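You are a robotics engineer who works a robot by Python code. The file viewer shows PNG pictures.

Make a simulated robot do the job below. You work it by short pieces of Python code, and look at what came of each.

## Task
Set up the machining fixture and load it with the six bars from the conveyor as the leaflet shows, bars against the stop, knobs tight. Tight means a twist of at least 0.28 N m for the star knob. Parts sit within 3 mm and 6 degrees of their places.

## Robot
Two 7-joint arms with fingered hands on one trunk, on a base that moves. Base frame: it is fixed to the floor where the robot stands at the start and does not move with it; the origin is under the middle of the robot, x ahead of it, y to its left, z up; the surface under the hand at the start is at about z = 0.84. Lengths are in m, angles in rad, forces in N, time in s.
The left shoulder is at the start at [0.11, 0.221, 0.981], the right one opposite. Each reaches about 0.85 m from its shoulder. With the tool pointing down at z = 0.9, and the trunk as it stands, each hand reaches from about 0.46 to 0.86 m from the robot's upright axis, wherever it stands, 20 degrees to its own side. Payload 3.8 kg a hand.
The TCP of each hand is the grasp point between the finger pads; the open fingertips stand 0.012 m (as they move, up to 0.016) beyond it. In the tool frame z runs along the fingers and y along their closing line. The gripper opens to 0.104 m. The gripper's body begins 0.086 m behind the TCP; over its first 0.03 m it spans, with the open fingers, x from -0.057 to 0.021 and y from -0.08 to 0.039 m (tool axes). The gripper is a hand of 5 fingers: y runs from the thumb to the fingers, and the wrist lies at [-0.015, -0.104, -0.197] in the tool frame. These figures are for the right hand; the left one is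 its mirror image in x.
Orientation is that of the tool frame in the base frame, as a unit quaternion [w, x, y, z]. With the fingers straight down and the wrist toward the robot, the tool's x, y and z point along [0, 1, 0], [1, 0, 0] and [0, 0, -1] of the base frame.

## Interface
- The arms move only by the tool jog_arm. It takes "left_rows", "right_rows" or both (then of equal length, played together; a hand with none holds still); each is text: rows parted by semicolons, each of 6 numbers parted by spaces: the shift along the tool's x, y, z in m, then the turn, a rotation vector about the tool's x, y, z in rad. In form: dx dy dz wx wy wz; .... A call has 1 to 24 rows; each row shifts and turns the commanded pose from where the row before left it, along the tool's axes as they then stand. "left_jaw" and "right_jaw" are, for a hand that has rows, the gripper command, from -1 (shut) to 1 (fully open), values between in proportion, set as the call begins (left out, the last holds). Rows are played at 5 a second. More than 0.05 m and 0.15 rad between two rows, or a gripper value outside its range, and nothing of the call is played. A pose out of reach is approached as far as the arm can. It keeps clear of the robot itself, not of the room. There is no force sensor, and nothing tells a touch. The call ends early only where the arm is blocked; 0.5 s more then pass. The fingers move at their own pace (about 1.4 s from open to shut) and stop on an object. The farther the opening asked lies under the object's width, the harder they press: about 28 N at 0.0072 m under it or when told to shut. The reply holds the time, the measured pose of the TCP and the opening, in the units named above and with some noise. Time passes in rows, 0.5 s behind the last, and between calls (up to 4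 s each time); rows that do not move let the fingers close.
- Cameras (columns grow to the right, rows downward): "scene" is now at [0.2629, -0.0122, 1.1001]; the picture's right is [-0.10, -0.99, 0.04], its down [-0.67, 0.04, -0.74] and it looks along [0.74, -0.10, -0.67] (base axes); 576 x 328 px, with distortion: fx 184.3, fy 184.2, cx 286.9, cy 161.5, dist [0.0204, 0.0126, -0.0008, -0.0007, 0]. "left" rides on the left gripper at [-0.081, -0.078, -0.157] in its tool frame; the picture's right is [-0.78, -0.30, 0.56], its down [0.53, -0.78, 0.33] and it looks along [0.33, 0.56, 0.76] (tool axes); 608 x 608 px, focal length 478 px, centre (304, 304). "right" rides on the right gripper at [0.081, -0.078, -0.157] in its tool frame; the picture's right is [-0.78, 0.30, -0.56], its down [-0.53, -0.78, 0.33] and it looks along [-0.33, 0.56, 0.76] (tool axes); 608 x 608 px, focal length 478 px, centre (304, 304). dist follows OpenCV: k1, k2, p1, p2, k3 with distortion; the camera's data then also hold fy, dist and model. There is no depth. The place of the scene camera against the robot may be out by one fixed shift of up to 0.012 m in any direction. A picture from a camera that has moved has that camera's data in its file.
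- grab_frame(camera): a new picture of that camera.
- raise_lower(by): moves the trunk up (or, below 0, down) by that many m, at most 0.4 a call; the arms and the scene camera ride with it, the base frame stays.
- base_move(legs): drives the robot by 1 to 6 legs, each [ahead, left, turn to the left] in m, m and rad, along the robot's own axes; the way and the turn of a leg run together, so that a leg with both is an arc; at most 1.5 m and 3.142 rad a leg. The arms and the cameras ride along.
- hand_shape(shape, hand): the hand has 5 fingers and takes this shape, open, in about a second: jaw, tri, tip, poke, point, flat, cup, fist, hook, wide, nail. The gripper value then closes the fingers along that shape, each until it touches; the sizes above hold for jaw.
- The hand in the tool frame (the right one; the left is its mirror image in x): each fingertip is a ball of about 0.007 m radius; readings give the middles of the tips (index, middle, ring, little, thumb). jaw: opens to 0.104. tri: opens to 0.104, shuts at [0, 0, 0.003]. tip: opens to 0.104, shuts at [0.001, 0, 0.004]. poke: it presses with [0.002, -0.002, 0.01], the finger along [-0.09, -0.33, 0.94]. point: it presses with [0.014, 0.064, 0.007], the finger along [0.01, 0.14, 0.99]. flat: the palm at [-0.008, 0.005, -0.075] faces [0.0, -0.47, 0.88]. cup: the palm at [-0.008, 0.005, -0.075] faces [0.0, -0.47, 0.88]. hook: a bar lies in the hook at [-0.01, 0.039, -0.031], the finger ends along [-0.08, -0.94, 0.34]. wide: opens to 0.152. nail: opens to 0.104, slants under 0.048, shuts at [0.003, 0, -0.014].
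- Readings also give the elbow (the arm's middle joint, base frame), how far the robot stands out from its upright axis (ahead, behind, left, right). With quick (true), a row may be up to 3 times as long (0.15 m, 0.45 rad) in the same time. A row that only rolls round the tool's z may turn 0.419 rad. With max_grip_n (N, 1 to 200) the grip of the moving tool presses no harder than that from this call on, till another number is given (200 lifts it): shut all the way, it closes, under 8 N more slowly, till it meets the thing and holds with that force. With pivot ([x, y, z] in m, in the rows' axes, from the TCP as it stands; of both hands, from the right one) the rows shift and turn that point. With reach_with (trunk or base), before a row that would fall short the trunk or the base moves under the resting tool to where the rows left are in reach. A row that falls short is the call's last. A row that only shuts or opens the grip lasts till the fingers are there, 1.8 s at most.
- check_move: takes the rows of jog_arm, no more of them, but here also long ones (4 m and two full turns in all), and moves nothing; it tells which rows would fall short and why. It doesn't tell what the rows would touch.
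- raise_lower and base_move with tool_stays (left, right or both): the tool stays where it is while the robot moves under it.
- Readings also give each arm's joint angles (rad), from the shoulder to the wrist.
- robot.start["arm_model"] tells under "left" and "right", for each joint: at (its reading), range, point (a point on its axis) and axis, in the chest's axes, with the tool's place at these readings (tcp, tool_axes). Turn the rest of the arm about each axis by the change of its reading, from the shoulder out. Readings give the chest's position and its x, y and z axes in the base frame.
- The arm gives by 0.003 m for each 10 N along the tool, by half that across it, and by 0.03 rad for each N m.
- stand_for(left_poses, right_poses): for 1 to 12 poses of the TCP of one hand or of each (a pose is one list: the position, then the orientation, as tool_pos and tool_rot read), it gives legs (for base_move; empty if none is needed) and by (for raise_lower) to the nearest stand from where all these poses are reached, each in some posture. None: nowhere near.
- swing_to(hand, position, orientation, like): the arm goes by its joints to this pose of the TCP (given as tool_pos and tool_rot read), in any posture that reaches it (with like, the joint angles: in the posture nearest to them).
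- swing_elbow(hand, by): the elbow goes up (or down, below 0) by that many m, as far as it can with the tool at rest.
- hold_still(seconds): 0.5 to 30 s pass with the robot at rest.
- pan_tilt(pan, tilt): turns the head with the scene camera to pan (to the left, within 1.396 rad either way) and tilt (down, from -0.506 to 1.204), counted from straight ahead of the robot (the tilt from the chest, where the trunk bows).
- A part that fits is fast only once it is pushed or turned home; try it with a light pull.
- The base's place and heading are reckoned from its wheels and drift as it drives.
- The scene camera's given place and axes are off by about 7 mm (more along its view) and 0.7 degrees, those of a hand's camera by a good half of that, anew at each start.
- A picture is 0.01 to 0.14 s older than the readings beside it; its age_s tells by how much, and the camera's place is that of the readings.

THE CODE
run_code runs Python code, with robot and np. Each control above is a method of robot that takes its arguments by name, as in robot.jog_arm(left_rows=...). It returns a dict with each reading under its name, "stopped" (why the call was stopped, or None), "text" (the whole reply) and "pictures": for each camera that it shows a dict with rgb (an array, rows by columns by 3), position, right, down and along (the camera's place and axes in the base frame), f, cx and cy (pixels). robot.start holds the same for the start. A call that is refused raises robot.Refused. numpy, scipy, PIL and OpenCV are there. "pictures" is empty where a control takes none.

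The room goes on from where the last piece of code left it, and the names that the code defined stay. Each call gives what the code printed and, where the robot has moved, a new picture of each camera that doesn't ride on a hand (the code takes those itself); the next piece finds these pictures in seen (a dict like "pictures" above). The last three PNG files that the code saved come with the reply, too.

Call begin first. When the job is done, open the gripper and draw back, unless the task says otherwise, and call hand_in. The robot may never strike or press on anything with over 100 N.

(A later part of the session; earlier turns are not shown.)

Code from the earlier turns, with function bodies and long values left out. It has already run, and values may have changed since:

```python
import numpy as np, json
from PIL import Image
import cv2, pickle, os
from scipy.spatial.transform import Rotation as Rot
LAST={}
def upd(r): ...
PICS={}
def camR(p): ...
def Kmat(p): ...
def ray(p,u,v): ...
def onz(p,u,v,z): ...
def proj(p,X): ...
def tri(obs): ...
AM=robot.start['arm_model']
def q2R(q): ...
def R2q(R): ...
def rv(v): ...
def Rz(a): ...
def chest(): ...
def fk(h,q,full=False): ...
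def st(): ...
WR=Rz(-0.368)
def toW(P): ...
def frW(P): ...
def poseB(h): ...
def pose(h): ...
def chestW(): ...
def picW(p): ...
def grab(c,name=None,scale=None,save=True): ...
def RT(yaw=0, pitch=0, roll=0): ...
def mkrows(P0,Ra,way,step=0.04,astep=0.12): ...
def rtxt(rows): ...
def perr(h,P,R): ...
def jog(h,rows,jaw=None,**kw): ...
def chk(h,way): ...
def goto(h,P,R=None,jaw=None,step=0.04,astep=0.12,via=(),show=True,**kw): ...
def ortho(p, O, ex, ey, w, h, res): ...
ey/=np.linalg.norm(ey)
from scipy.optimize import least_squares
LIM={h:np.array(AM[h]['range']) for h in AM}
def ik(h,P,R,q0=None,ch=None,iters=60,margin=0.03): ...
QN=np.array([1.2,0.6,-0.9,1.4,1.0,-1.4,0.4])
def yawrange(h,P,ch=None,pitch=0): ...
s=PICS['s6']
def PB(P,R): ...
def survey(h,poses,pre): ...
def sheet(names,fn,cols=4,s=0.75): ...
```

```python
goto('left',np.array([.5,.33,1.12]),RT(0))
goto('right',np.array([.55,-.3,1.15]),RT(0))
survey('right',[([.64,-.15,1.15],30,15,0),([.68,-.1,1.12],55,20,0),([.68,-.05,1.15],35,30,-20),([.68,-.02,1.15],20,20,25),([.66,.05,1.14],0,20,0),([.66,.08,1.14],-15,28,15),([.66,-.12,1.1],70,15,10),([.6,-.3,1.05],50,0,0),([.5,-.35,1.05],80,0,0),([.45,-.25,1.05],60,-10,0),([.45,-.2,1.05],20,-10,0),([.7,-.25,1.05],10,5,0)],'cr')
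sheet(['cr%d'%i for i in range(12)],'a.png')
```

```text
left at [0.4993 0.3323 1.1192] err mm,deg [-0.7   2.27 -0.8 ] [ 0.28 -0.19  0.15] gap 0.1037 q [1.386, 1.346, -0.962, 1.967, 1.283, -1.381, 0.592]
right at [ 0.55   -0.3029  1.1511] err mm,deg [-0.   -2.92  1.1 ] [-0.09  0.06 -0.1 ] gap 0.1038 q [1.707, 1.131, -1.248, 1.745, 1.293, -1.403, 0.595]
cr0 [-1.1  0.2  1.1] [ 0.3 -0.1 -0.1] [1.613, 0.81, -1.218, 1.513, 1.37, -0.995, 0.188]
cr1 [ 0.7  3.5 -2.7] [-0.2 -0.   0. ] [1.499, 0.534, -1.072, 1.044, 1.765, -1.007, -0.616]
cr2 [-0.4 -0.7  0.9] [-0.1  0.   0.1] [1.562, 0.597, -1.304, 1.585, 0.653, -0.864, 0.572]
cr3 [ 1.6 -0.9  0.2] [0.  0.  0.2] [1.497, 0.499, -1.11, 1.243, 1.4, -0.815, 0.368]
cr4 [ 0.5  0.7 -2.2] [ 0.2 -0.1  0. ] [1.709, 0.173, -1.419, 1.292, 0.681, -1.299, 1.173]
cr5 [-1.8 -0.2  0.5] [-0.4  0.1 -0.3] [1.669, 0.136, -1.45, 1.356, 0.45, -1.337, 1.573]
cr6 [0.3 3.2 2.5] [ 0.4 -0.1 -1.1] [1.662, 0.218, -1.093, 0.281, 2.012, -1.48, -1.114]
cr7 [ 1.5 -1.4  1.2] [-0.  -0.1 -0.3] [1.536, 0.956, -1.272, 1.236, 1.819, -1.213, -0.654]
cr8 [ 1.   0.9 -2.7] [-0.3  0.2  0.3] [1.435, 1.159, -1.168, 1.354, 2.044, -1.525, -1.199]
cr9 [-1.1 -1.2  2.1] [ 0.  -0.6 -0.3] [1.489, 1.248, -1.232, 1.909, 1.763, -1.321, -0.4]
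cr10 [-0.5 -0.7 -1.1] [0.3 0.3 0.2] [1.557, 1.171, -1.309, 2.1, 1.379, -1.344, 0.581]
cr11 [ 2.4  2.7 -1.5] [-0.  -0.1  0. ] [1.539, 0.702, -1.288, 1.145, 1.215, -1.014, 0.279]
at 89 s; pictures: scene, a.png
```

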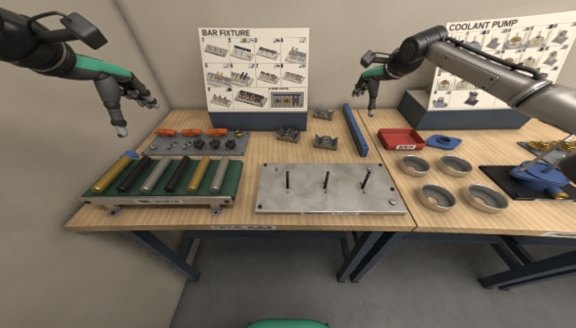

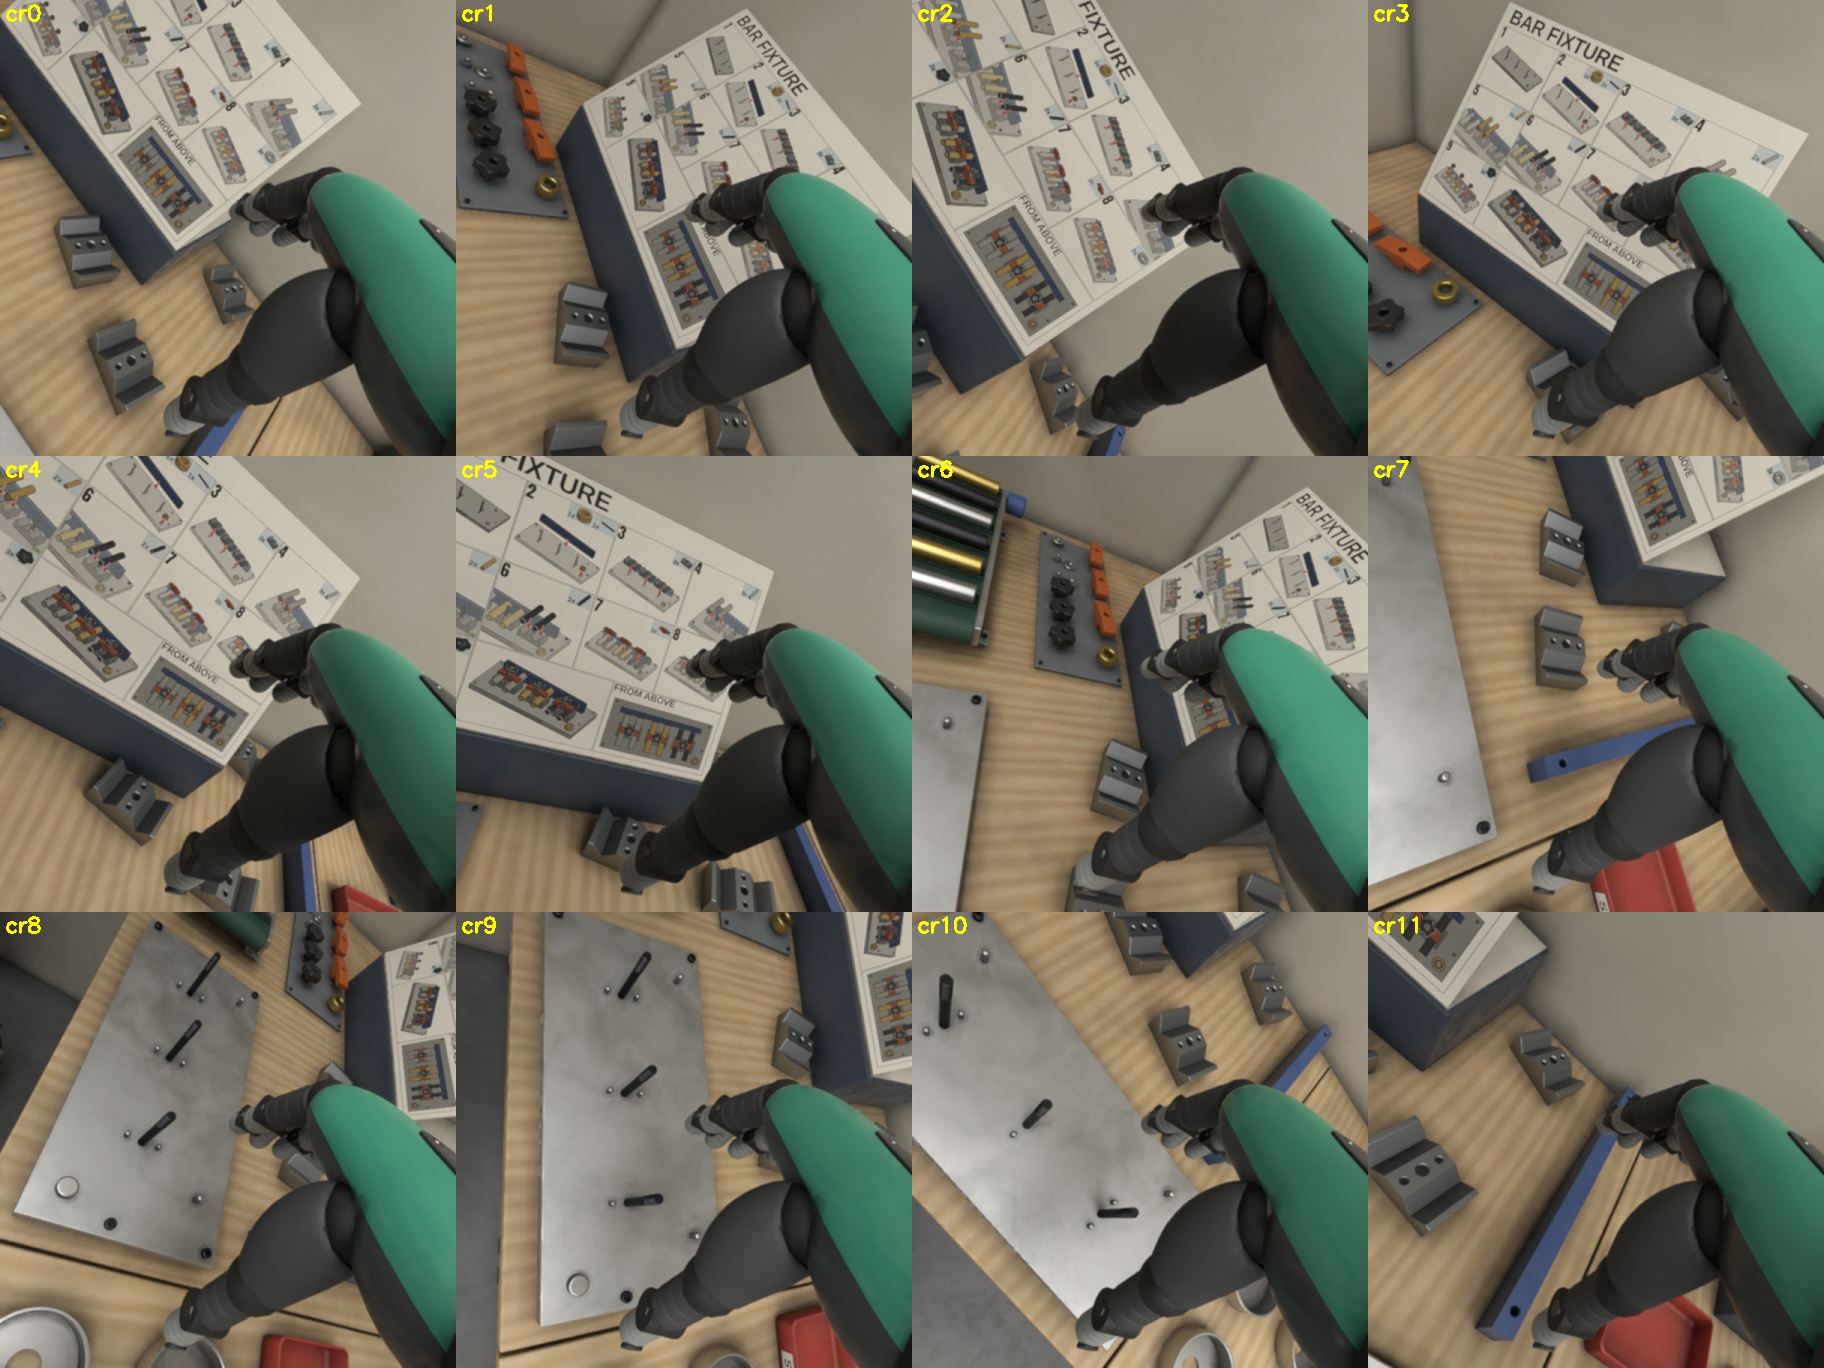

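```python
HM={}
m=np.zeros((608,608),np.uint8)
cv2.fillPoly(m,[np.array([[0,255],[125,195],[240,222],[305,262],[275,318],[200,345],[275,430],[360,485],[392,560],[365,585],[285,565],[205,525],[115,475],[20,608],[0,608]])],255)
HM['left']=m; HM['right']=m[:,::-1].copy()
CAL={'left':np.zeros(6),'right':np.zeros(6)}
def fix(p,cal=None):
    q=dict(p); 
    if 'C0' not in q: q['C0']=np.array(p['position']); q['Rc0']=camR(p)
    c=CAL[p['cam']] if cal is None else cal
    R=q['Rc0']@rv(c[3:6]); q['position']=q['C0']+q['Rc0']@c[:3]; q['right'],q['down'],q['along']=R.T
    return q
def omap(p,O,ex,ey,w,h,res):
    U,V=np.meshgrid(np.arange(int(w/res)),np.arange(int(h/res)))
    X=np.array(O)+U[...,None]*res*np.array(ex)+V[...,None]*res*np.array(ey)
    uv=proj(p,X.reshape(-1,3)).reshape(U.shape+(2,)).astype(np.float32)
    g=cv2.cvtColor(p['rgb'],cv2.COLOR_RGB2GRAY).astype(np.float32)
    return cv2.remap(g,uv[...,0],uv[...,1],cv2.INTER_CUBIC),cv2.remap(255-HM[p['cam']],uv[...,0],uv[...,1],cv2.INTER_NEAREST)>0
def subpk(r):
    _,mx,_,(x,y)=cv2.minMaxLoc(r)
    if x<1 or y<1 or x>r.shape[1]-2 or y>r.shape[0]-2: return None
    z=r[y-1:y+2,x-1:x+2].astype(float); g=np.array([z[1,2]-z[1,0],z[2,1]-z[0,1]])/2
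    H=np.array([[z[1,2]+z[1,0]-2*z[1,1],(z[2,2]+z[0,0]-z[0,2]-z[2,0])/4],[0,z[2,1]+z[0,1]-2*z[1,1]]]);H[1,0]=H[0,1]
    if np.linalg.det(H)<=1e-7: return None
    d=-np.linalg.solve(H,g)
    return (x+d[0],y+d[1],mx) if np.abs(d).max()<1 else None
names=[n for n in PICS if n[:2] in('cl','cr') and n not in('cl8','cl9','cl11','cr11','cl7')]+['L4']
def tracks(O,ex,ey,S=40):
    res=0.0006;Wd=20
    oms={n:omap(fix(PICS[n]),O,ex,ey,0.46,0.33,res) for n in names}
    oms={n:(cv2.GaussianBlur(a,(0,0),1.6 if n[1]!='r' else 1.0),cv2.erode(b.astype(np.uint8),np.ones((2*Wd+3,2*Wd+3)),borderValue=0)) for n,(a,b) in oms.items()}
    done=np.zeros_like(oms['cl0'][1]);T=[]
    for ref in['cl0','cl5']:
        a,mk=oms[ref]; mk=mk*(1-done); mk[:30]=0;mk[-50:]=0;mk[:,:45]=0;mk[:,-45:]=0
        pts=cv2.goodFeaturesToTrack(a,70,0.02,30,mask=mk,blockSize=15)
        for x,y in pts[:,0].astype(int):
            t=a[y-Wd:y+Wd+1,x-Wd:x+Wd+1];ob=[]
            for n,(b,mb) in oms.items():
                x0=max(0,x-Wd-S);y0=max(0,y-Wd-S)
                k=subpk(cv2.matchTemplate(b[y0:y+Wd+S+1,x0:x+Wd+S+1],t,cv2.TM_CCOEFF_NORMED))
                if k and k[2]>0.9:
                    u,v=x0+Wd+k[0],y0+Wd+k[1]
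                    if mb[int(v),int(u)]: ob.append((n,proj(fix(PICS[n]),O+u*res*ex+v*res*ey)[0]))
            if len(ob)>=4: T.append(ob)
        done|=oms[ref][1]
    return T
O=np.array([1.03,0.36,1.189]);ex=np.array([0,-1.,0])
T=tracks(O,ex,ey);print(len(T),sum(map(len,T)))
def triall(T,ps):
    X=[];E=[]
    for ob in T:
        C=np.array([ps[n][0] for n,_ in ob]);R=np.array([ps[n][1] for n,_ in ob]);uv=np.array([u for _,u in ob])
        d=np.einsum('nij,nj->ni',R,np.c_[(uv-304)/477.9,np.ones(len(uv))]);d/=np.linalg.norm(d,axis=1)[:,None]
        M=np.eye(3)-d[:,:,None]*d[:,None,:];x=np.linalg.solve(M.sum(0),np.einsum('nij,nj->i',M,C))
        c=np.einsum('nji,nj->ni',R,x-C);E.append(c[:,:2]/c[:,2:]*477.9+304-uv);X.append(x)
    return np.array(X),E
def psof(x):
    ps={}
    for n in names:
        q=fix(PICS[n],x[:6] if PICS[n]['cam']=='left' else x[6:12]);ps[n]=(q['position'],camR(q))
    return ps
def f(x): return np.r_[np.vstack(triall(T,psof(x))[1]).ravel(),x/0.02]
print(np.median(np.abs(f(np.zeros(12)))))
s=least_squares(f,np.zeros(12),loss='soft_l1',f_scale=0.5,x_scale=0.001);print(s.x,np.median(np.abs(s.fun)))
X,E=triall(T,psof(s.x))
for n in names:
    e=np.array([e_[i] for ob,e_ in zip(T,E) for i,(m_,_) in enumerate(ob) if m_==n])
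    if len(e): print(n,len(e),np.median(e,0),e.std(0))
```

```text
82 772
3.553649848234187
[ 0.0017  0.0006 -0.0047 -0.0079  0.0093 -0.0029  0.0032 -0.0036 -0.0042 -0.0055  0.0004  0.0024] 0.4638072779076765
cl0 75 [-0.0599  0.4844] [4.2782 2.5728]
cl1 68 [-0.8505 -0.9817] [1.6259 1.52  ]
cl3 59 [0.4356 0.2178] [1.3655 1.2367]
cl4 40 [0.4725 0.4093] [1.7763 0.3994]
cl5 57 [-0.0017 -0.0375] [3.4953 1.6589]
cl6 34 [-0.3466  0.2422] [6.6167 1.0004]
cl10 8 [ 0.442  -2.7629] [0.1138 0.1416]
cr0 63 [-0.0562  0.0616] [1.4173 2.2176]
cr1 31 [0.3583 0.0909] [1.3873 3.3625]
cr2 76 [-0.0092  0.3104] [1.267  3.0307]
cr3 61 [-0.5356 -0.4962] [2.847  2.6918]
cr4 60 [ 0.007  -1.2457] [2.1276 2.8369]
cr5 68 [0.0494 0.9654] [2.3149 1.5796]
cr6 8 [-0.0758  0.2482] [1.0689 2.4199]
cr7 6 [-3.756 -7.257] [ 4.8141 11.2787]
cr8 8 [-0.3499 -2.1518] [3.2504 5.9506]
cr9 12 [0.2191 1.6191] [0.549  4.8767]
L4 38 [ 0.5341 -0.4154] [1.8617 1.385 ]
at 89 s; pictures: none, as the robot has not moved
```

```python
CAL['left']=s.x[:6];CAL['right']=s.x[6:]
good=np.array([np.abs(e).max()<2.5 for e in E]);Xg=X[good];c=Xg.mean(0);n=np.linalg.svd(Xg-c)[2][2];print(good.sum(),c,n,((Xg-c)@n).std())
O=O-n*((O-c)@n);ex=ex-n*(ex@n);ex/=np.linalg.norm(ex);ey2=np.cross(n,ex);ey2*=np.sign(ey2@ey)
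T=tracks(O,ex,ey2,S=10);print(len(T),sum(map(len,T)))
X,E=triall(T,psof(s.x))
T=[[o for o,e_ in zip(ob,e) if np.abs(e_).max()<3.5] for ob,e in zip(T,E)];T=[t for t in T if len(t)>3]
s=least_squares(f,s.x,loss='soft_l1',f_scale=0.5,x_scale=0.001);print(s.x,np.median(np.abs(s.fun)))
X,E=triall(T,psof(s.x))
for n in names:
    e=np.array([e_[i] for ob,e_ in zip(T,E) for i,(m_,_) in enumerate(ob) if m_==n])
    if len(e): print(n,len(e),np.median(e,0),e.std(0))
# with free noise per view
def ps2(x):
    ps=psof(x)
    return {n:(ps[n][0]+x[12+6*i:15+6*i],rv(x[15+6*i:18+6*i])@ps[n][1]) for i,n in enumerate(names)}
sg=np.r_[[.005]*3,[.01]*3,[.005]*3,[.01]*3,np.tile([.0007]*3+[.0015]*3,len(names))]
def f2(x): return np.r_[np.vstack(triall(T,ps2(x))[1]).ravel()/0.5,x/sg]
s2=least_squares(f2,np.r_[s.x,np.zeros(6*len(names))],x_scale=0.001,max_nfev=8);print(s2.x[:12],np.median(np.abs(s2.fun))*.5)
print(np.sqrt(np.diag(np.linalg.inv(s2.jac.T@s2.jac)))[:12])
for i,n in enumerate(names):
    p=PICS[n];P_,R_=p['tool'];h=p['cam']
    print(n,np.round(s2.x[12+6*i:18+6*i]*1000,1),np.round((P_+R_@np.array([-.081 if h=='left' else .081,-.078,-.157])-p['position'])*1000,1))
```

```text
59 [0.9051 0.118  1.0632] [-0.861  -0.0027  0.5086] 0.0014295768666675126
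87 894
[ 0.0016  0.0012 -0.0047 -0.0073  0.0095 -0.0016  0.0048 -0.0044 -0.0045 -0.0082 -0.0041  0.0054] 0.37557396207476756
cl0 69 [-0.1263  0.5138] [0.3211 0.2027]
cl1 70 [-0.91   -1.0077] [0.2475 0.2049]
cl3 69 [0.4523 0.0581] [0.1323 0.1306]
cl4 52 [0.4975 0.4145] [0.25   0.2108]
cl5 74 [ 0.0927 -0.0369] [0.4263 0.15  ]
cl6 63 [-0.1552  0.2171] [0.3174 0.1921]
cl10 7 [ 0.7748 -2.2816] [0.1426 0.1665]
cr0 61 [-0.2427 -0.1315] [0.1157 0.2187]
cr1 56 [ 0.656  -0.2794] [0.2124 0.1315]
cr2 77 [0.0188 0.2338] [0.231  0.1908]
cr3 61 [-0.5329 -0.7509] [0.1534 0.1702]
cr4 58 [-0.136  -1.1555] [0.1776 0.2082]
cr5 69 [0.2521 1.2583] [0.0983 0.272 ]
cr6 30 [-0.4336  0.883 ] [0.0951 0.1843]
cr7 12 [-0.4853  0.8585] [0.252  0.1672]
cr8 17 [0.2186 0.6065] [0.1337 0.1957]
cr9 9 [ 0.5682 -0.2394] [0.1082 0.1304]
L4 40 [ 0.5431 -0.2604] [0.2006 0.1189]
[ 0.0031  0.0018 -0.0031 -0.0024  0.0056 -0.0007  0.0032 -0.0048 -0.0033 -0.0075  0.0006  0.0069] 0.03075535620460812
[0.0009 0.0008 0.0008 0.0015 0.0015 0.0014 0.0008 0.0009 0.0008 0.0014 0.0014 0.0014]
cl0 [ 0.3  0.1 -0.4  0.7 -0.1  0.5] [ 0.1  0.5 -3.3]
cl1 [ 0.2 -0.1  0.7 -0.7 -1.3 -0. ] [-0.   1.1 -0.1]
cl3 [-0.2  0.1 -0.1  0.4  0.4 -0.6] [-0.9  1.3 -0.9]
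cl4 [-0.8 -0.1 -0.2  0.4  1.2 -0.8] [-1.5  0.8 -1.8]
cl5 [ 0.3  0.2 -0.  -0.9 -0.3  0.7] [ 0.8 -0.2 -1.8]
cl6 [-0.3 -0.  -0.3  0.4  0.7  0.1] [-0.5  1.5 -2.8]
cl10 [ 0.2 -0.3  0.2 -0.3 -0.5 -0.8] [ 0.8 -0.9 -1.3]
cr0 [ 0.1  0.5 -0.2  0.2  0.2  0.7] [-0.1 -0.8 -0.1]
cr1 [ 0.2 -0.2  0.2  0.4 -0.8 -0.4] [ 0.2  0.3 -0.2]
cr2 [-0.2 -0.4  0.2 -1.5  0.3 -0. ] [-0.9 -0.   0.6]
cr3 [-0.1  0.4  0.3  1.1 -0.5  0.6] [ 1.2 -1.  -0.2]
cr4 [ 0.7  0.3  0.3  0.  -0.7  0.3] [ 2.5 -0.2  0.1]
cr5 [-0.5 -0.3 -0.2  0.2  0.7 -0.5] [-1.3 -0.1 -1.3]
cr6 [ 0.  -0.1 -0.3 -0.4  0.7 -0.5] [-0.4 -0.9  0.2]
cr7 [-0.1 -0.1 -0.1 -0.4  0.3  0.1] [-0.9 -1.4  1.3]
cr8 [ 0.1 -0.2 -0.1 -0.4  0.1 -0.8] [ 1.   0.1 -0.1]
cr9 [ 0.  -0.   0.3  0.5 -0.7 -0.1] [-0.6 -0.7  1.3]
cr10 [-0.  0. -0.  0.  0.  0.] [ 0.  -1.9  0.9]
L4 [ 0.2  0.1 -0.1 -0.3  0.   0.5] [ 0.5 -0.2 -2.2]
at 89 s; pictures: none, as the robot has not moved
```

```python
CAL['left']=s2.x[:6].copy();CAL['right']=s2.x[6:12].copy()
T_leaf=T;names_leaf=list(names)
_grab0=grab
def grab(c,name=None,scale=None,save=True):
    p=_grab0(c,name,scale,save)
    if c!='scene': p=fix(p);PICS[name or c]=p
    return p
for n in list(PICS):
    if PICS[n].get('cam') in('left','right') and 'tool' in PICS[n]: PICS[n]=fix(PICS[n])
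def crop(p,c,half=50,z=6,lines=(),pts=(),gain=1.0,grid=True,label=None):
    if isinstance(p,str): label=label or p; p=PICS[p]
    uv=proj(p,c)[0] if len(c)==3 else np.array(c,float)
    u0,v0=int(uv[0])-half,int(uv[1])-half
    M=np.array([[z,0,-(u0-0.5)*z-0.5],[0,z,-(v0-0.5)*z-0.5]],float)
    im=cv2.warpAffine(p['rgb'],M,(2*half*z,2*half*z),flags=cv2.INTER_CUBIC)
    if gain!=1: im=(255*(im/255.)**(1/gain)).astype(np.uint8)
    im=np.ascontiguousarray(im)
    tp=lambda q:(q@M[:,:2].T+M[:,2])
    if grid:
        stp=10 if half<=60 else 20
        for a in range((u0//stp+1)*stp,u0+2*half,stp):
            x=int(round(tp(np.array([a,0.]))[0]));cv2.line(im,(x,0),(x,7),(255,255,0),1)
            if a%(2*stp)==0: cv2.putText(im,str(a),(x-14,20),0,0.4,(255,255,0),1)
        for a in range((v0//stp+1)*stp,v0+2*half,stp):
            y=int(round(tp(np.array([0.,a]))[1]));cv2.line(im,(0,y),(7,y),(255,255,0),1)
            if a%(2*stp)==0: cv2.putText(im,str(a),(9,y+4),0,0.4,(255,255,0),1)
    for L in lines:
        col=(0,255,0)
        if isinstance(L,tuple): L,col=L
        q=tp(proj(p,L)); cv2.polylines(im,[np.round(q*16).astype(np.int32)],False,col,1,cv2.LINE_AA,4)
    for X in pts:
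        q=tp(proj(p,X))[0]; cv2.drawMarker(im,(int(round(q[0])),int(round(q[1]))),(255,0,0),cv2.MARKER_CROSS,9,1)
    if label: cv2.putText(im,label,(40,im.shape[0]-8),0,0.6,(0,255,255),2)
    return im
def tile(ims,fn='a.png',cols=3):
    ims=list(ims);H=max(i.shape[0] for i in ims);W=max(i.shape[1] for i in ims)
    ims=[np.pad(i,((0,H-i.shape[0]),(0,W-i.shape[1]),(0,0))) for i in ims];cols=min(cols,len(ims))
    while len(ims)%cols: ims.append(ims[0]*0)
    Image.fromarray(np.vstack([np.hstack(ims[i:i+cols]) for i in range(0,len(ims),cols)])).save(fn)
tile([crop(n,[.497,0.005,.89],50,5,gain=1.5) for n in['cl8','cl9','cl10','cr8','cr9','cr10']])
tile([crop('cl11',(330,230),100,5,gain=1.4),crop('cl11',(300,350),100,5,gain=1.4),crop('cl11',(480,170),100,5,gain=1.4)],'b.png',2)
```

```text
at 89 s; pictures: a.png, b.png
```

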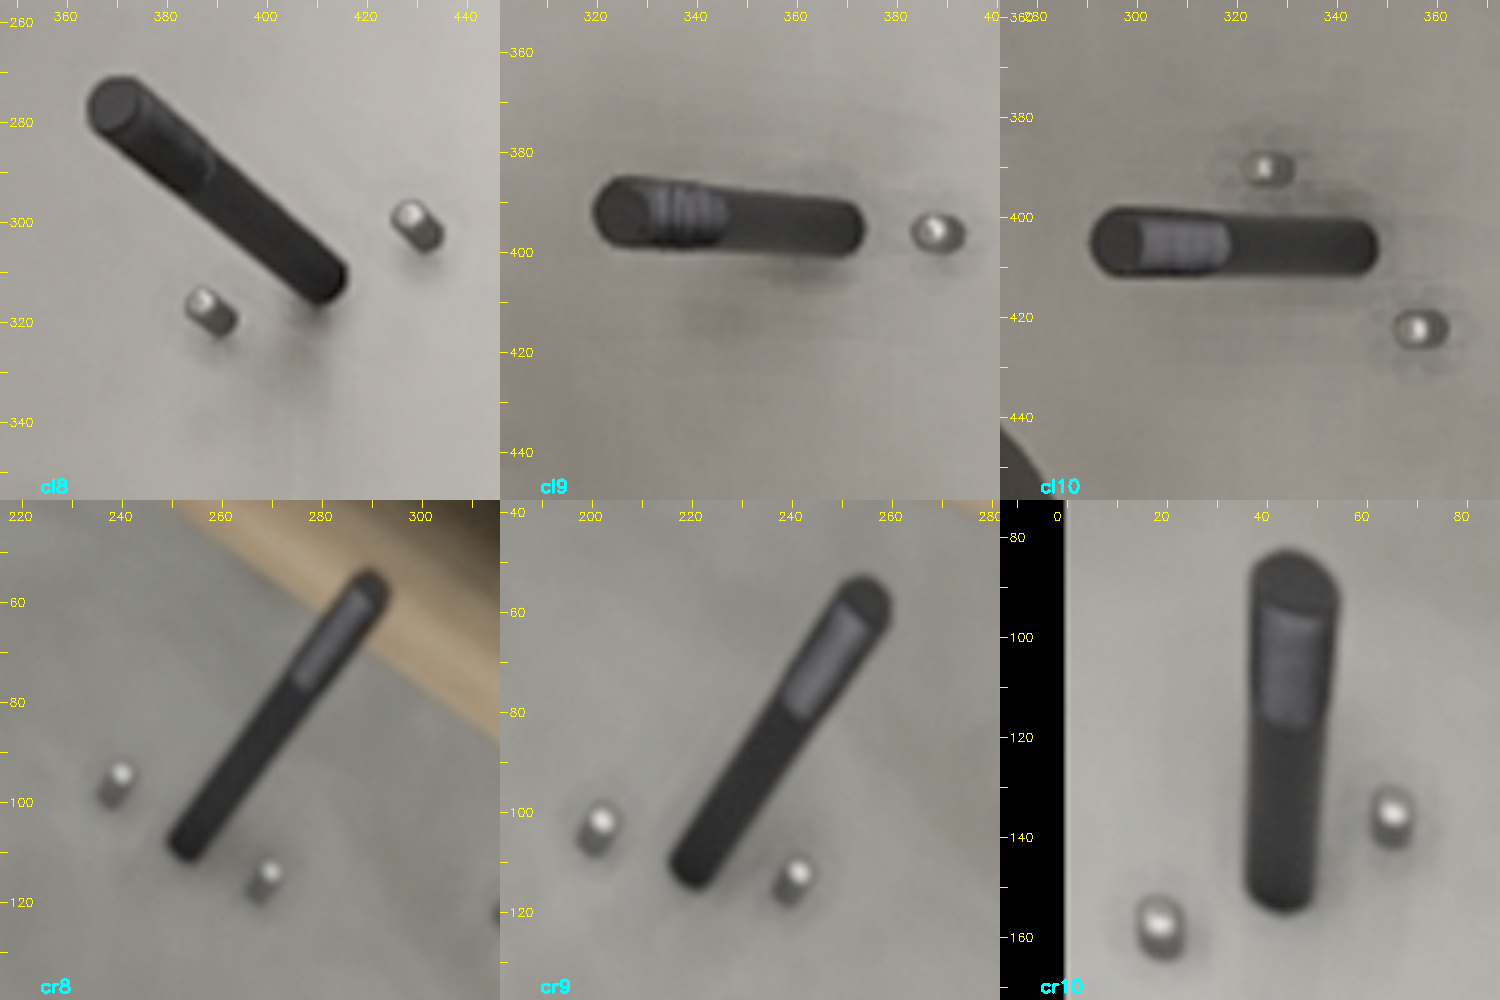

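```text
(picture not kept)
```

```python
from scipy.ndimage import map_coordinates, gaussian_filter
def smooth(p):
    if '_sm' not in p: p['_sm']=gaussian_filter(p['rgb'].astype(np.float32),(0.6,0.6,0))
    return p['_sm']
def seg(A,B,n=10,e=0.08):
    A=np.array(A,float);B=np.array(B,float);t=np.linspace(e,1-e,n)[:,None];return A+t*(B-A),np.tile((B-A)/np.linalg.norm(B-A),(n,1))
def frame(ax):
    ax=np.array(ax,float);ax/=np.linalg.norm(ax);a=np.cross(ax,[0,1,0] if abs(ax[1])<0.7 else [0,0,1]);a/=np.linalg.norm(a);return a,np.cross(ax,a),ax
def arc(c,r,a0=0,a1=2*np.pi,n=24,ax=(0,0,1),fr=None):
    a,b,_=fr or frame(ax);t=(a0+(np.arange(n)+.5)/n*(a1-a0))[:,None]
    return np.array(c)+r*(np.cos(t)*a+np.sin(t)*b),-np.sin(t)*a+np.cos(t)*b
def cyl(p,c0,c1,r,parts='stb',n=10,r1=None):
    # c0 bottom, c1 top (the visible end). s: sides, t: far arc of top, b: near arc of bottom, n: near arc of top
    c0=np.array(c0,float);c1=np.array(c1,float);ax=(c1-c0)/np.linalg.norm(c1-c0);v=p['position']-c0;v=v-ax*(v@ax);d=np.linalg.norm(v);a=v/d;b=np.cross(ax,a)
    th=np.arccos(min(.99,r/d));o=[];fr=(a,b,ax);r1=r if r1 is None else r1
    if 's' in parts:
        for sg_ in(1,-1):
            w=r*(np.cos(th)*a+sg_*np.sin(th)*b);o.append(seg(c0+w,c1+w,n))
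    if 't' in parts:o.append(arc(c1,r1,th,2*np.pi-th,n,fr=fr))
    if 'b' in parts:o.append(arc(c0,r,-th,th,n,fr=fr))
    if 'n' in parts:o.append(arc(c1,r1,-th,th,n,fr=fr))
    return o
def cat(o): return np.vstack([a for a,b in o]),np.vstack([b for a,b in o])
def findedges(p,X,Tn,w,mask=True,thr=3):
    uv=proj(p,X);t=proj(p,X+1e-4*Tn)-uv;t/=np.linalg.norm(t,axis=1)[:,None]+1e-12;nr=np.c_[-t[:,1],t[:,0]]
    s=np.arange(-w-.75,w+.76,.25);G=smooth(p);prof=0
    for k in(-.7,0,.7):
        q=uv[:,None]+s[None,:,None]*nr[:,None]+k*t[:,None]
        prof=prof+np.stack([map_coordinates(G[...,c],[q[...,1],q[...,0]],order=1,mode='nearest') for c in range(3)],-1)/3
    g=np.linalg.norm(prof[:,4:]-prof[:,:-4],axis=2)/1.73;s=s[2:-2]
    gw=g*np.exp(-.5*(s/(w*1.0))**2);pk=np.zeros_like(g,bool);pk[:,1:-1]=(g[:,1:-1]>=g[:,:-2])&(g[:,1:-1]>=g[:,2:])
    i=np.clip(np.argmax(gw*pk,1),1,len(s)-2);I=np.arange(len(i));a,b,c=g[I,i-1],g[I,i],g[I,i+1]
    d=s[i]+.25*np.clip(.5*(a-c)/(a-2*b+c-1e-9),-1,1);H,W=G.shape[:2]
    ok=pk[I,i]&(b>thr)&(uv[:,0]>2)&(uv[:,1]>2)&(uv[:,0]<W-3)&(uv[:,1]<H-3)
    mk=HM.get(p['cam']) if mask is True else mask
    if mk is not None and mk is not False: ok&=mk[np.clip(uv[:,1].astype(int),0,H-1),np.clip(uv[:,0].astype(int),0,W-1)]==0
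    return uv+d[:,None]*nr,nr,ok
def shifted(p,d):
    q=dict(p);q['position']=p['position']+d[:3];R=rv(d[3:6])@camR(p);q['right'],q['down'],q['along']=R.T;return q
def efit(views,model,x0,sig,ws=(5,3,2,1.5),noise=True,mask=True,thr=3,show=True):
    views=[PICS[v] if isinstance(v,str) else v for v in views]
    for v in views: smooth(v)
    x0=np.array(x0,float);k=len(x0);nv=len(views) if noise else 0
    sg=np.r_[np.broadcast_to(sig,k),np.tile([.0005]*3+[.001]*3,nv)];z=np.zeros(len(sg))
    def vs(z): return [shifted(v,(z*sg)[k+6*i:k+6*i+6]) for i,v in enumerate(views)] if noise else views
    for w in ws:
        x=x0+(z*sg)[:k];M=[findedges(v,*cat(model(x,v)),w,mask,thr) for v in vs(z)]
        def res(z):
            x=x0+(z*sg)[:k];return np.concatenate([(((proj(v,cat(model(x,v))[0])-e)*n).sum(1))[ok] for v,(e,n,ok) in zip(vs(z),M)])
        r0=res(z);J=np.stack([(res(z+1e-3*np.eye(len(z))[j])-r0)/1e-3 for j in range(len(z))],1);dz=np.zeros(len(z))
        for it in range(15):
            r=r0+J@dz;sc=max(.35,w/4*(1-it/15));wt=1/(1+(r/sc)**2)/0.5**2
            A=J.T@(J*wt[:,None])+np.eye(len(z));dz=np.linalg.solve(A,-J.T@(wt*r0)-z)
        z=z+dz
    x=x0+(z*sg)[:k];sd=(np.sqrt(np.diag(np.linalg.inv(A)))*sg)[:k]
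    if show: print('fit',x,'sd*1e3',np.round(sd*1e3,2),'n',len(r),'med px %.2f'%np.median(np.abs(r)),'inl %.2f'%np.mean(np.abs(r)<.7))
    efit.views=vs(z);efit.sd=sd;efit.r=r
    return x
def mlines(model,x,p): return [a for a,b in model(x,PICS[p] if isinstance(p,str) else p)]
V=['cl8','cl9','cl10','cr8','cr9','cr10']
print(tri([(PICS['cl8'],369,276.5),(PICS['cl9'],325,392),(PICS['cl10'],296,405),(PICS['cr9'],254.5,57.5),(PICS['cr10'],46,88.5)]))
print(tri([(PICS['cl8'],410.5,311.5),(PICS['cl9'],369,395.5),(PICS['cl10'],343.5,406),(PICS['cr9'],220,110.5),(PICS['cr10'],43,149.5)]))
print(tri([(PICS['cl8'],428,298),(PICS['cl9'],386,395.5),(PICS['cl10'],354.5,422),(PICS['cr9'],202,100),(PICS['cr10'],19,155)]))
def oview(n,x0,x1,y0,y1,z,res=0.0005):
    im=ortho(PICS[n] if isinstance(n,str) else n,[x1,y1,z],[0,-1,0],[-1,0,0],y1-y0,x1-x0,res).copy()
    stp=0.02 if res>=0.0003 else 0.01
    for y in np.arange(np.ceil(y0/stp)*stp,y1,stp):
        u=int(round((y1-y)/res));cv2.line(im,(u,0),(u,6),(255,255,0),1);cv2.putText(im,'%d'%round(y*1000),(u-14,18),0,0.35,(255,255,0),1)
    for x in np.arange(np.ceil(x0/stp)*stp,x1,stp):
        v=int(round((x1-x)/res));cv2.line(im,(0,v),(6,v),(255,255,0),1);cv2.putText(im,'%d'%round(x*1000),(8,v+4),0,0.35,(255,255,0),1)
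    return im
tile([oview(n,.40,.63,-.36,.12,.855) for n in['cl9','cr9']],cols=1)
```

```text
(array([0.4953, 0.    , 0.9383]), [np.float64(0.00019665523639256262), np.float64(0.0006881904560835393), np.float64(0.0008443418060163975), np.float64(0.0005189216860522942), np.float64(0.0017505998953990616)])
(array([0.4955, 0.    , 0.8632]), [np.float64(0.0001657408433497748), np.float64(0.0012229488374968516), np.float64(0.0009185423165556214), np.float64(0.00030549611068316266), np.float64(0.0019425600297768612)])
(array([ 0.477 , -0.0004,  0.8725]), [np.float64(0.000325289277548336), np.float64(0.0003622769499430835), np.float64(0.0007013353617403938), np.float64(0.0008871491281482287), np.float64(0.0019066306783466962)])
at 89 s; pictures: a.png
```

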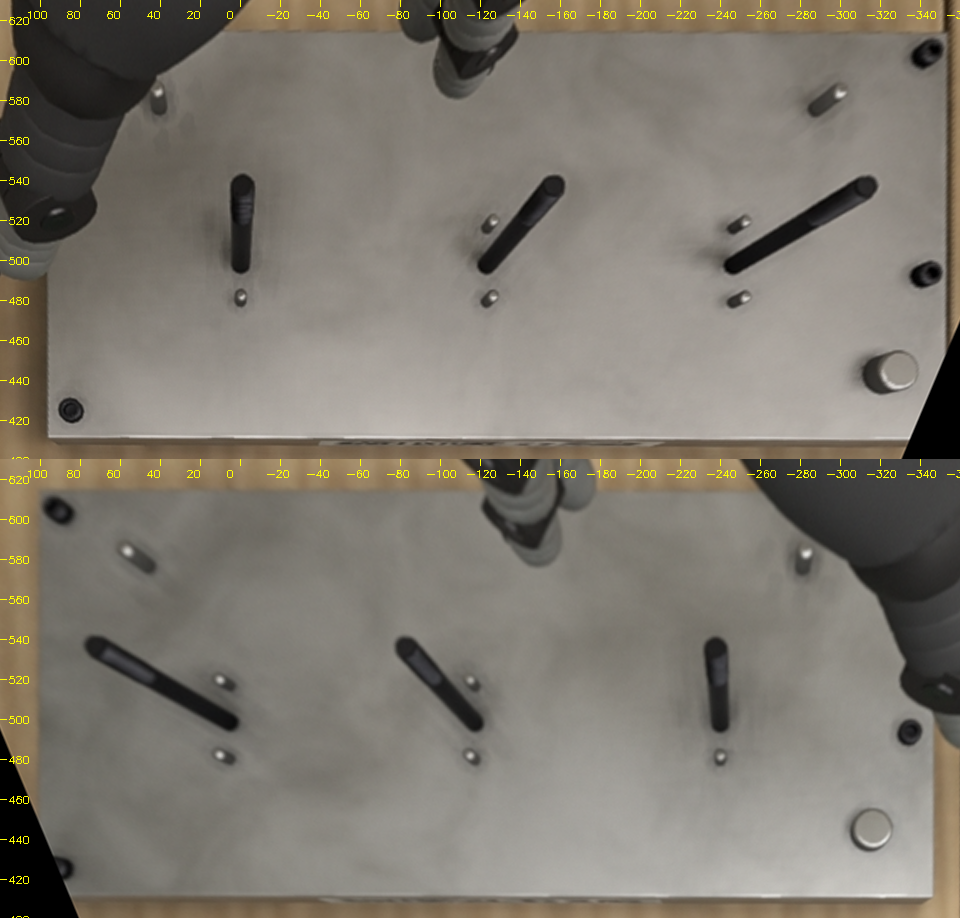

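```python
def fixmodel(x,p,which='sdprE'):
    ox,oy,oz,yaw,pit,rs,hs,dd,rd,hd,sx,sy,sr,sh,px,py,pr,ph,xf,xb,yl,yr=x
    R=Rz(yaw);F=lambda a,b,c=0:np.array([ox,oy,oz])+R@[a,b,c];o=[]
    for k in(1,0,-1):
        if 's' in which:o+=cyl(p,F(0,k*pit),F(0,k*pit,hs),rs,'stb',10)
        if 'd' in which:
            for sg_ in(1,-1):o+=cyl(p,F(sg_*dd,k*pit),F(sg_*dd,k*pit,hd),rd,'sb',3)
    if 'p' in which:
        for sg_ in(1,-1):o+=cyl(p,F(sx,sg_*sy),F(sx,sg_*sy,sh),sr,'sb',4)
    if 'r' in which:o+=cyl(p,F(px,py),F(px,py,ph),pr,'stb',8)
    if 'E' in which:o+=[seg(F(xb,yl),F(xb,yr),30),seg(F(xf,yl),F(xf,yr),30),seg(F(xf,yl),F(xb,yl),15),seg(F(xf,yr),F(xb,yr),15)]
    return o
xf0=[.4953,-.12,.8625,0,.12,.004,.076,.018,.0025,.009,.079,.16,.003,.014,-.052,-.194,.009,.01,-.083,.115,.217,-.224]
FX=efit(V+['cl7','cr7'],fixmodel,xf0,[.003]*3+[.01]+[.003]*18,ws=(5,4,3,2,1.5,1.5))
for a,b in zip(efit.views,V+['cl7','cr7']): print(b,(a['position']-PICS[b]['position'])*1000,Rot.from_matrix(camR(a)@camR(PICS[b]).T).as_rotvec()*1000)
vs=efit.views
tile([crop(vs[i],c,50,5,mlines(fixmodel,FX,vs[i]),gain=1.4) for i,c in[(0,[.495,0,.89]),(1,[.445,-.31,.865]),(2,[.575,-.28,.865]),(3,[.445,-.31,.865]),(4,[.495,-.24,.89]),(6,[.575,.04,.865])]])
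```

```text
fit [ 0.495  -0.1199  0.8636 -0.002   0.12    0.0044  0.0747  0.018   0.0028  0.009   0.0764  0.1599  0.0039  0.014  -0.0525 -0.1928  0.0092  0.0091
 -0.0846  0.1133  0.214  -0.2241] sd*1e3 [0.23 0.2  0.43 0.37 0.12 0.02 0.14 0.04 0.03 3.   0.11 0.17 0.04 3.   0.09 0.22 0.05 0.29 0.09 0.14 0.23 0.25] n 1793 med px 0.19 inl 0.91
cl8 [ 0.2989  0.0888 -0.0318] [ 0.0644 -0.3926 -0.8832]
cl9 [ 0.8167 -0.0412 -0.5041] [ 0.0107 -0.3547  0.9384]
cl10 [ 0.4317 -0.238  -0.2411] [-0.5677 -0.8699  0.141 ]
cr8 [-0.1013 -0.251   0.0838] [-0.5789  1.016  -1.1614]
cr9 [0.2533 0.1517 0.4614] [0.0039 0.405  0.6133]
cr10 [-0.8056  0.3293  0.5197] [0.7039 1.4653 1.2413]
cl7 [-0.1426  0.226  -0.2561] [0.337  0.3539 0.3467]
cr7 [-0.743  -0.2683 -0.0637] [-0.114   1.1217  0.0619]
at 89 s; pictures: a.png
```

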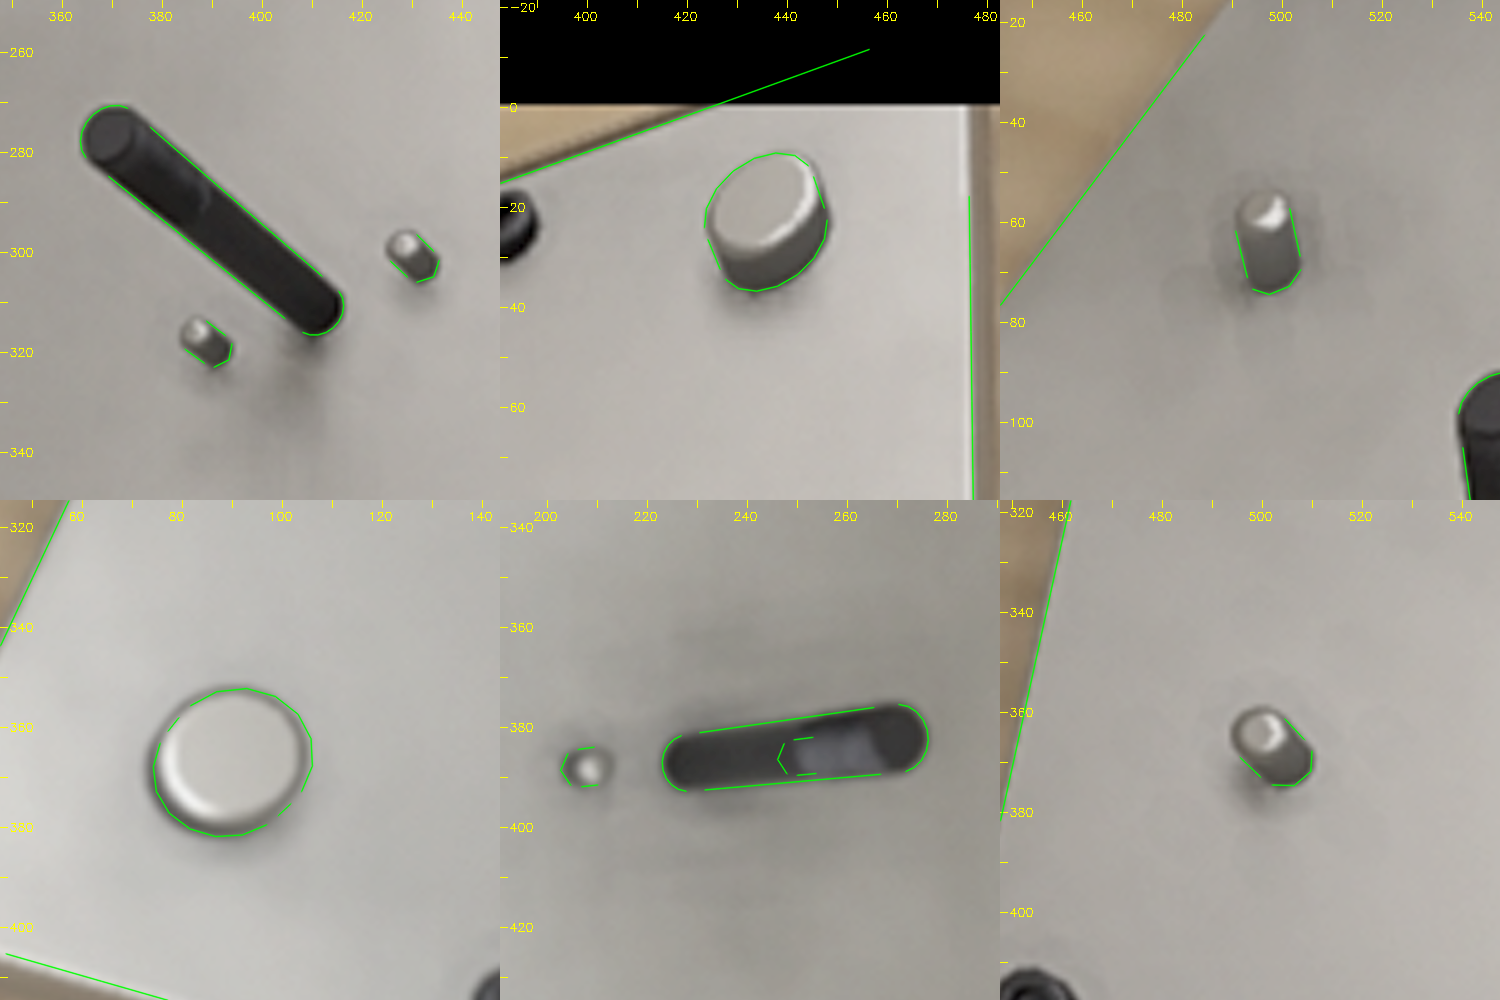

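```python
tile([crop(n,[.735,-.16,.86],80,4,gain=1.5) for n in['L4','cl7','cl10','cr0','cr7','cr11']])
tile([crop(n,c,50,4,gain=1.5) for n,c in[('cl7',[.67,-.30,.86]),('cl7',[1.0,-.30,.86]),('cl9',[.67,-.30,.86]),('cl9',[1.0,-.30,.86]),('cr7',[.67,-.30,.86]),('cr11',[.67,-.30,.86]),('cr10',[1.0,-.30,.86]),('cl4',[1.0,-.30,.86])]],'b.png',4)
```

```text
at 89 s; pictures: a.png, b.png
```

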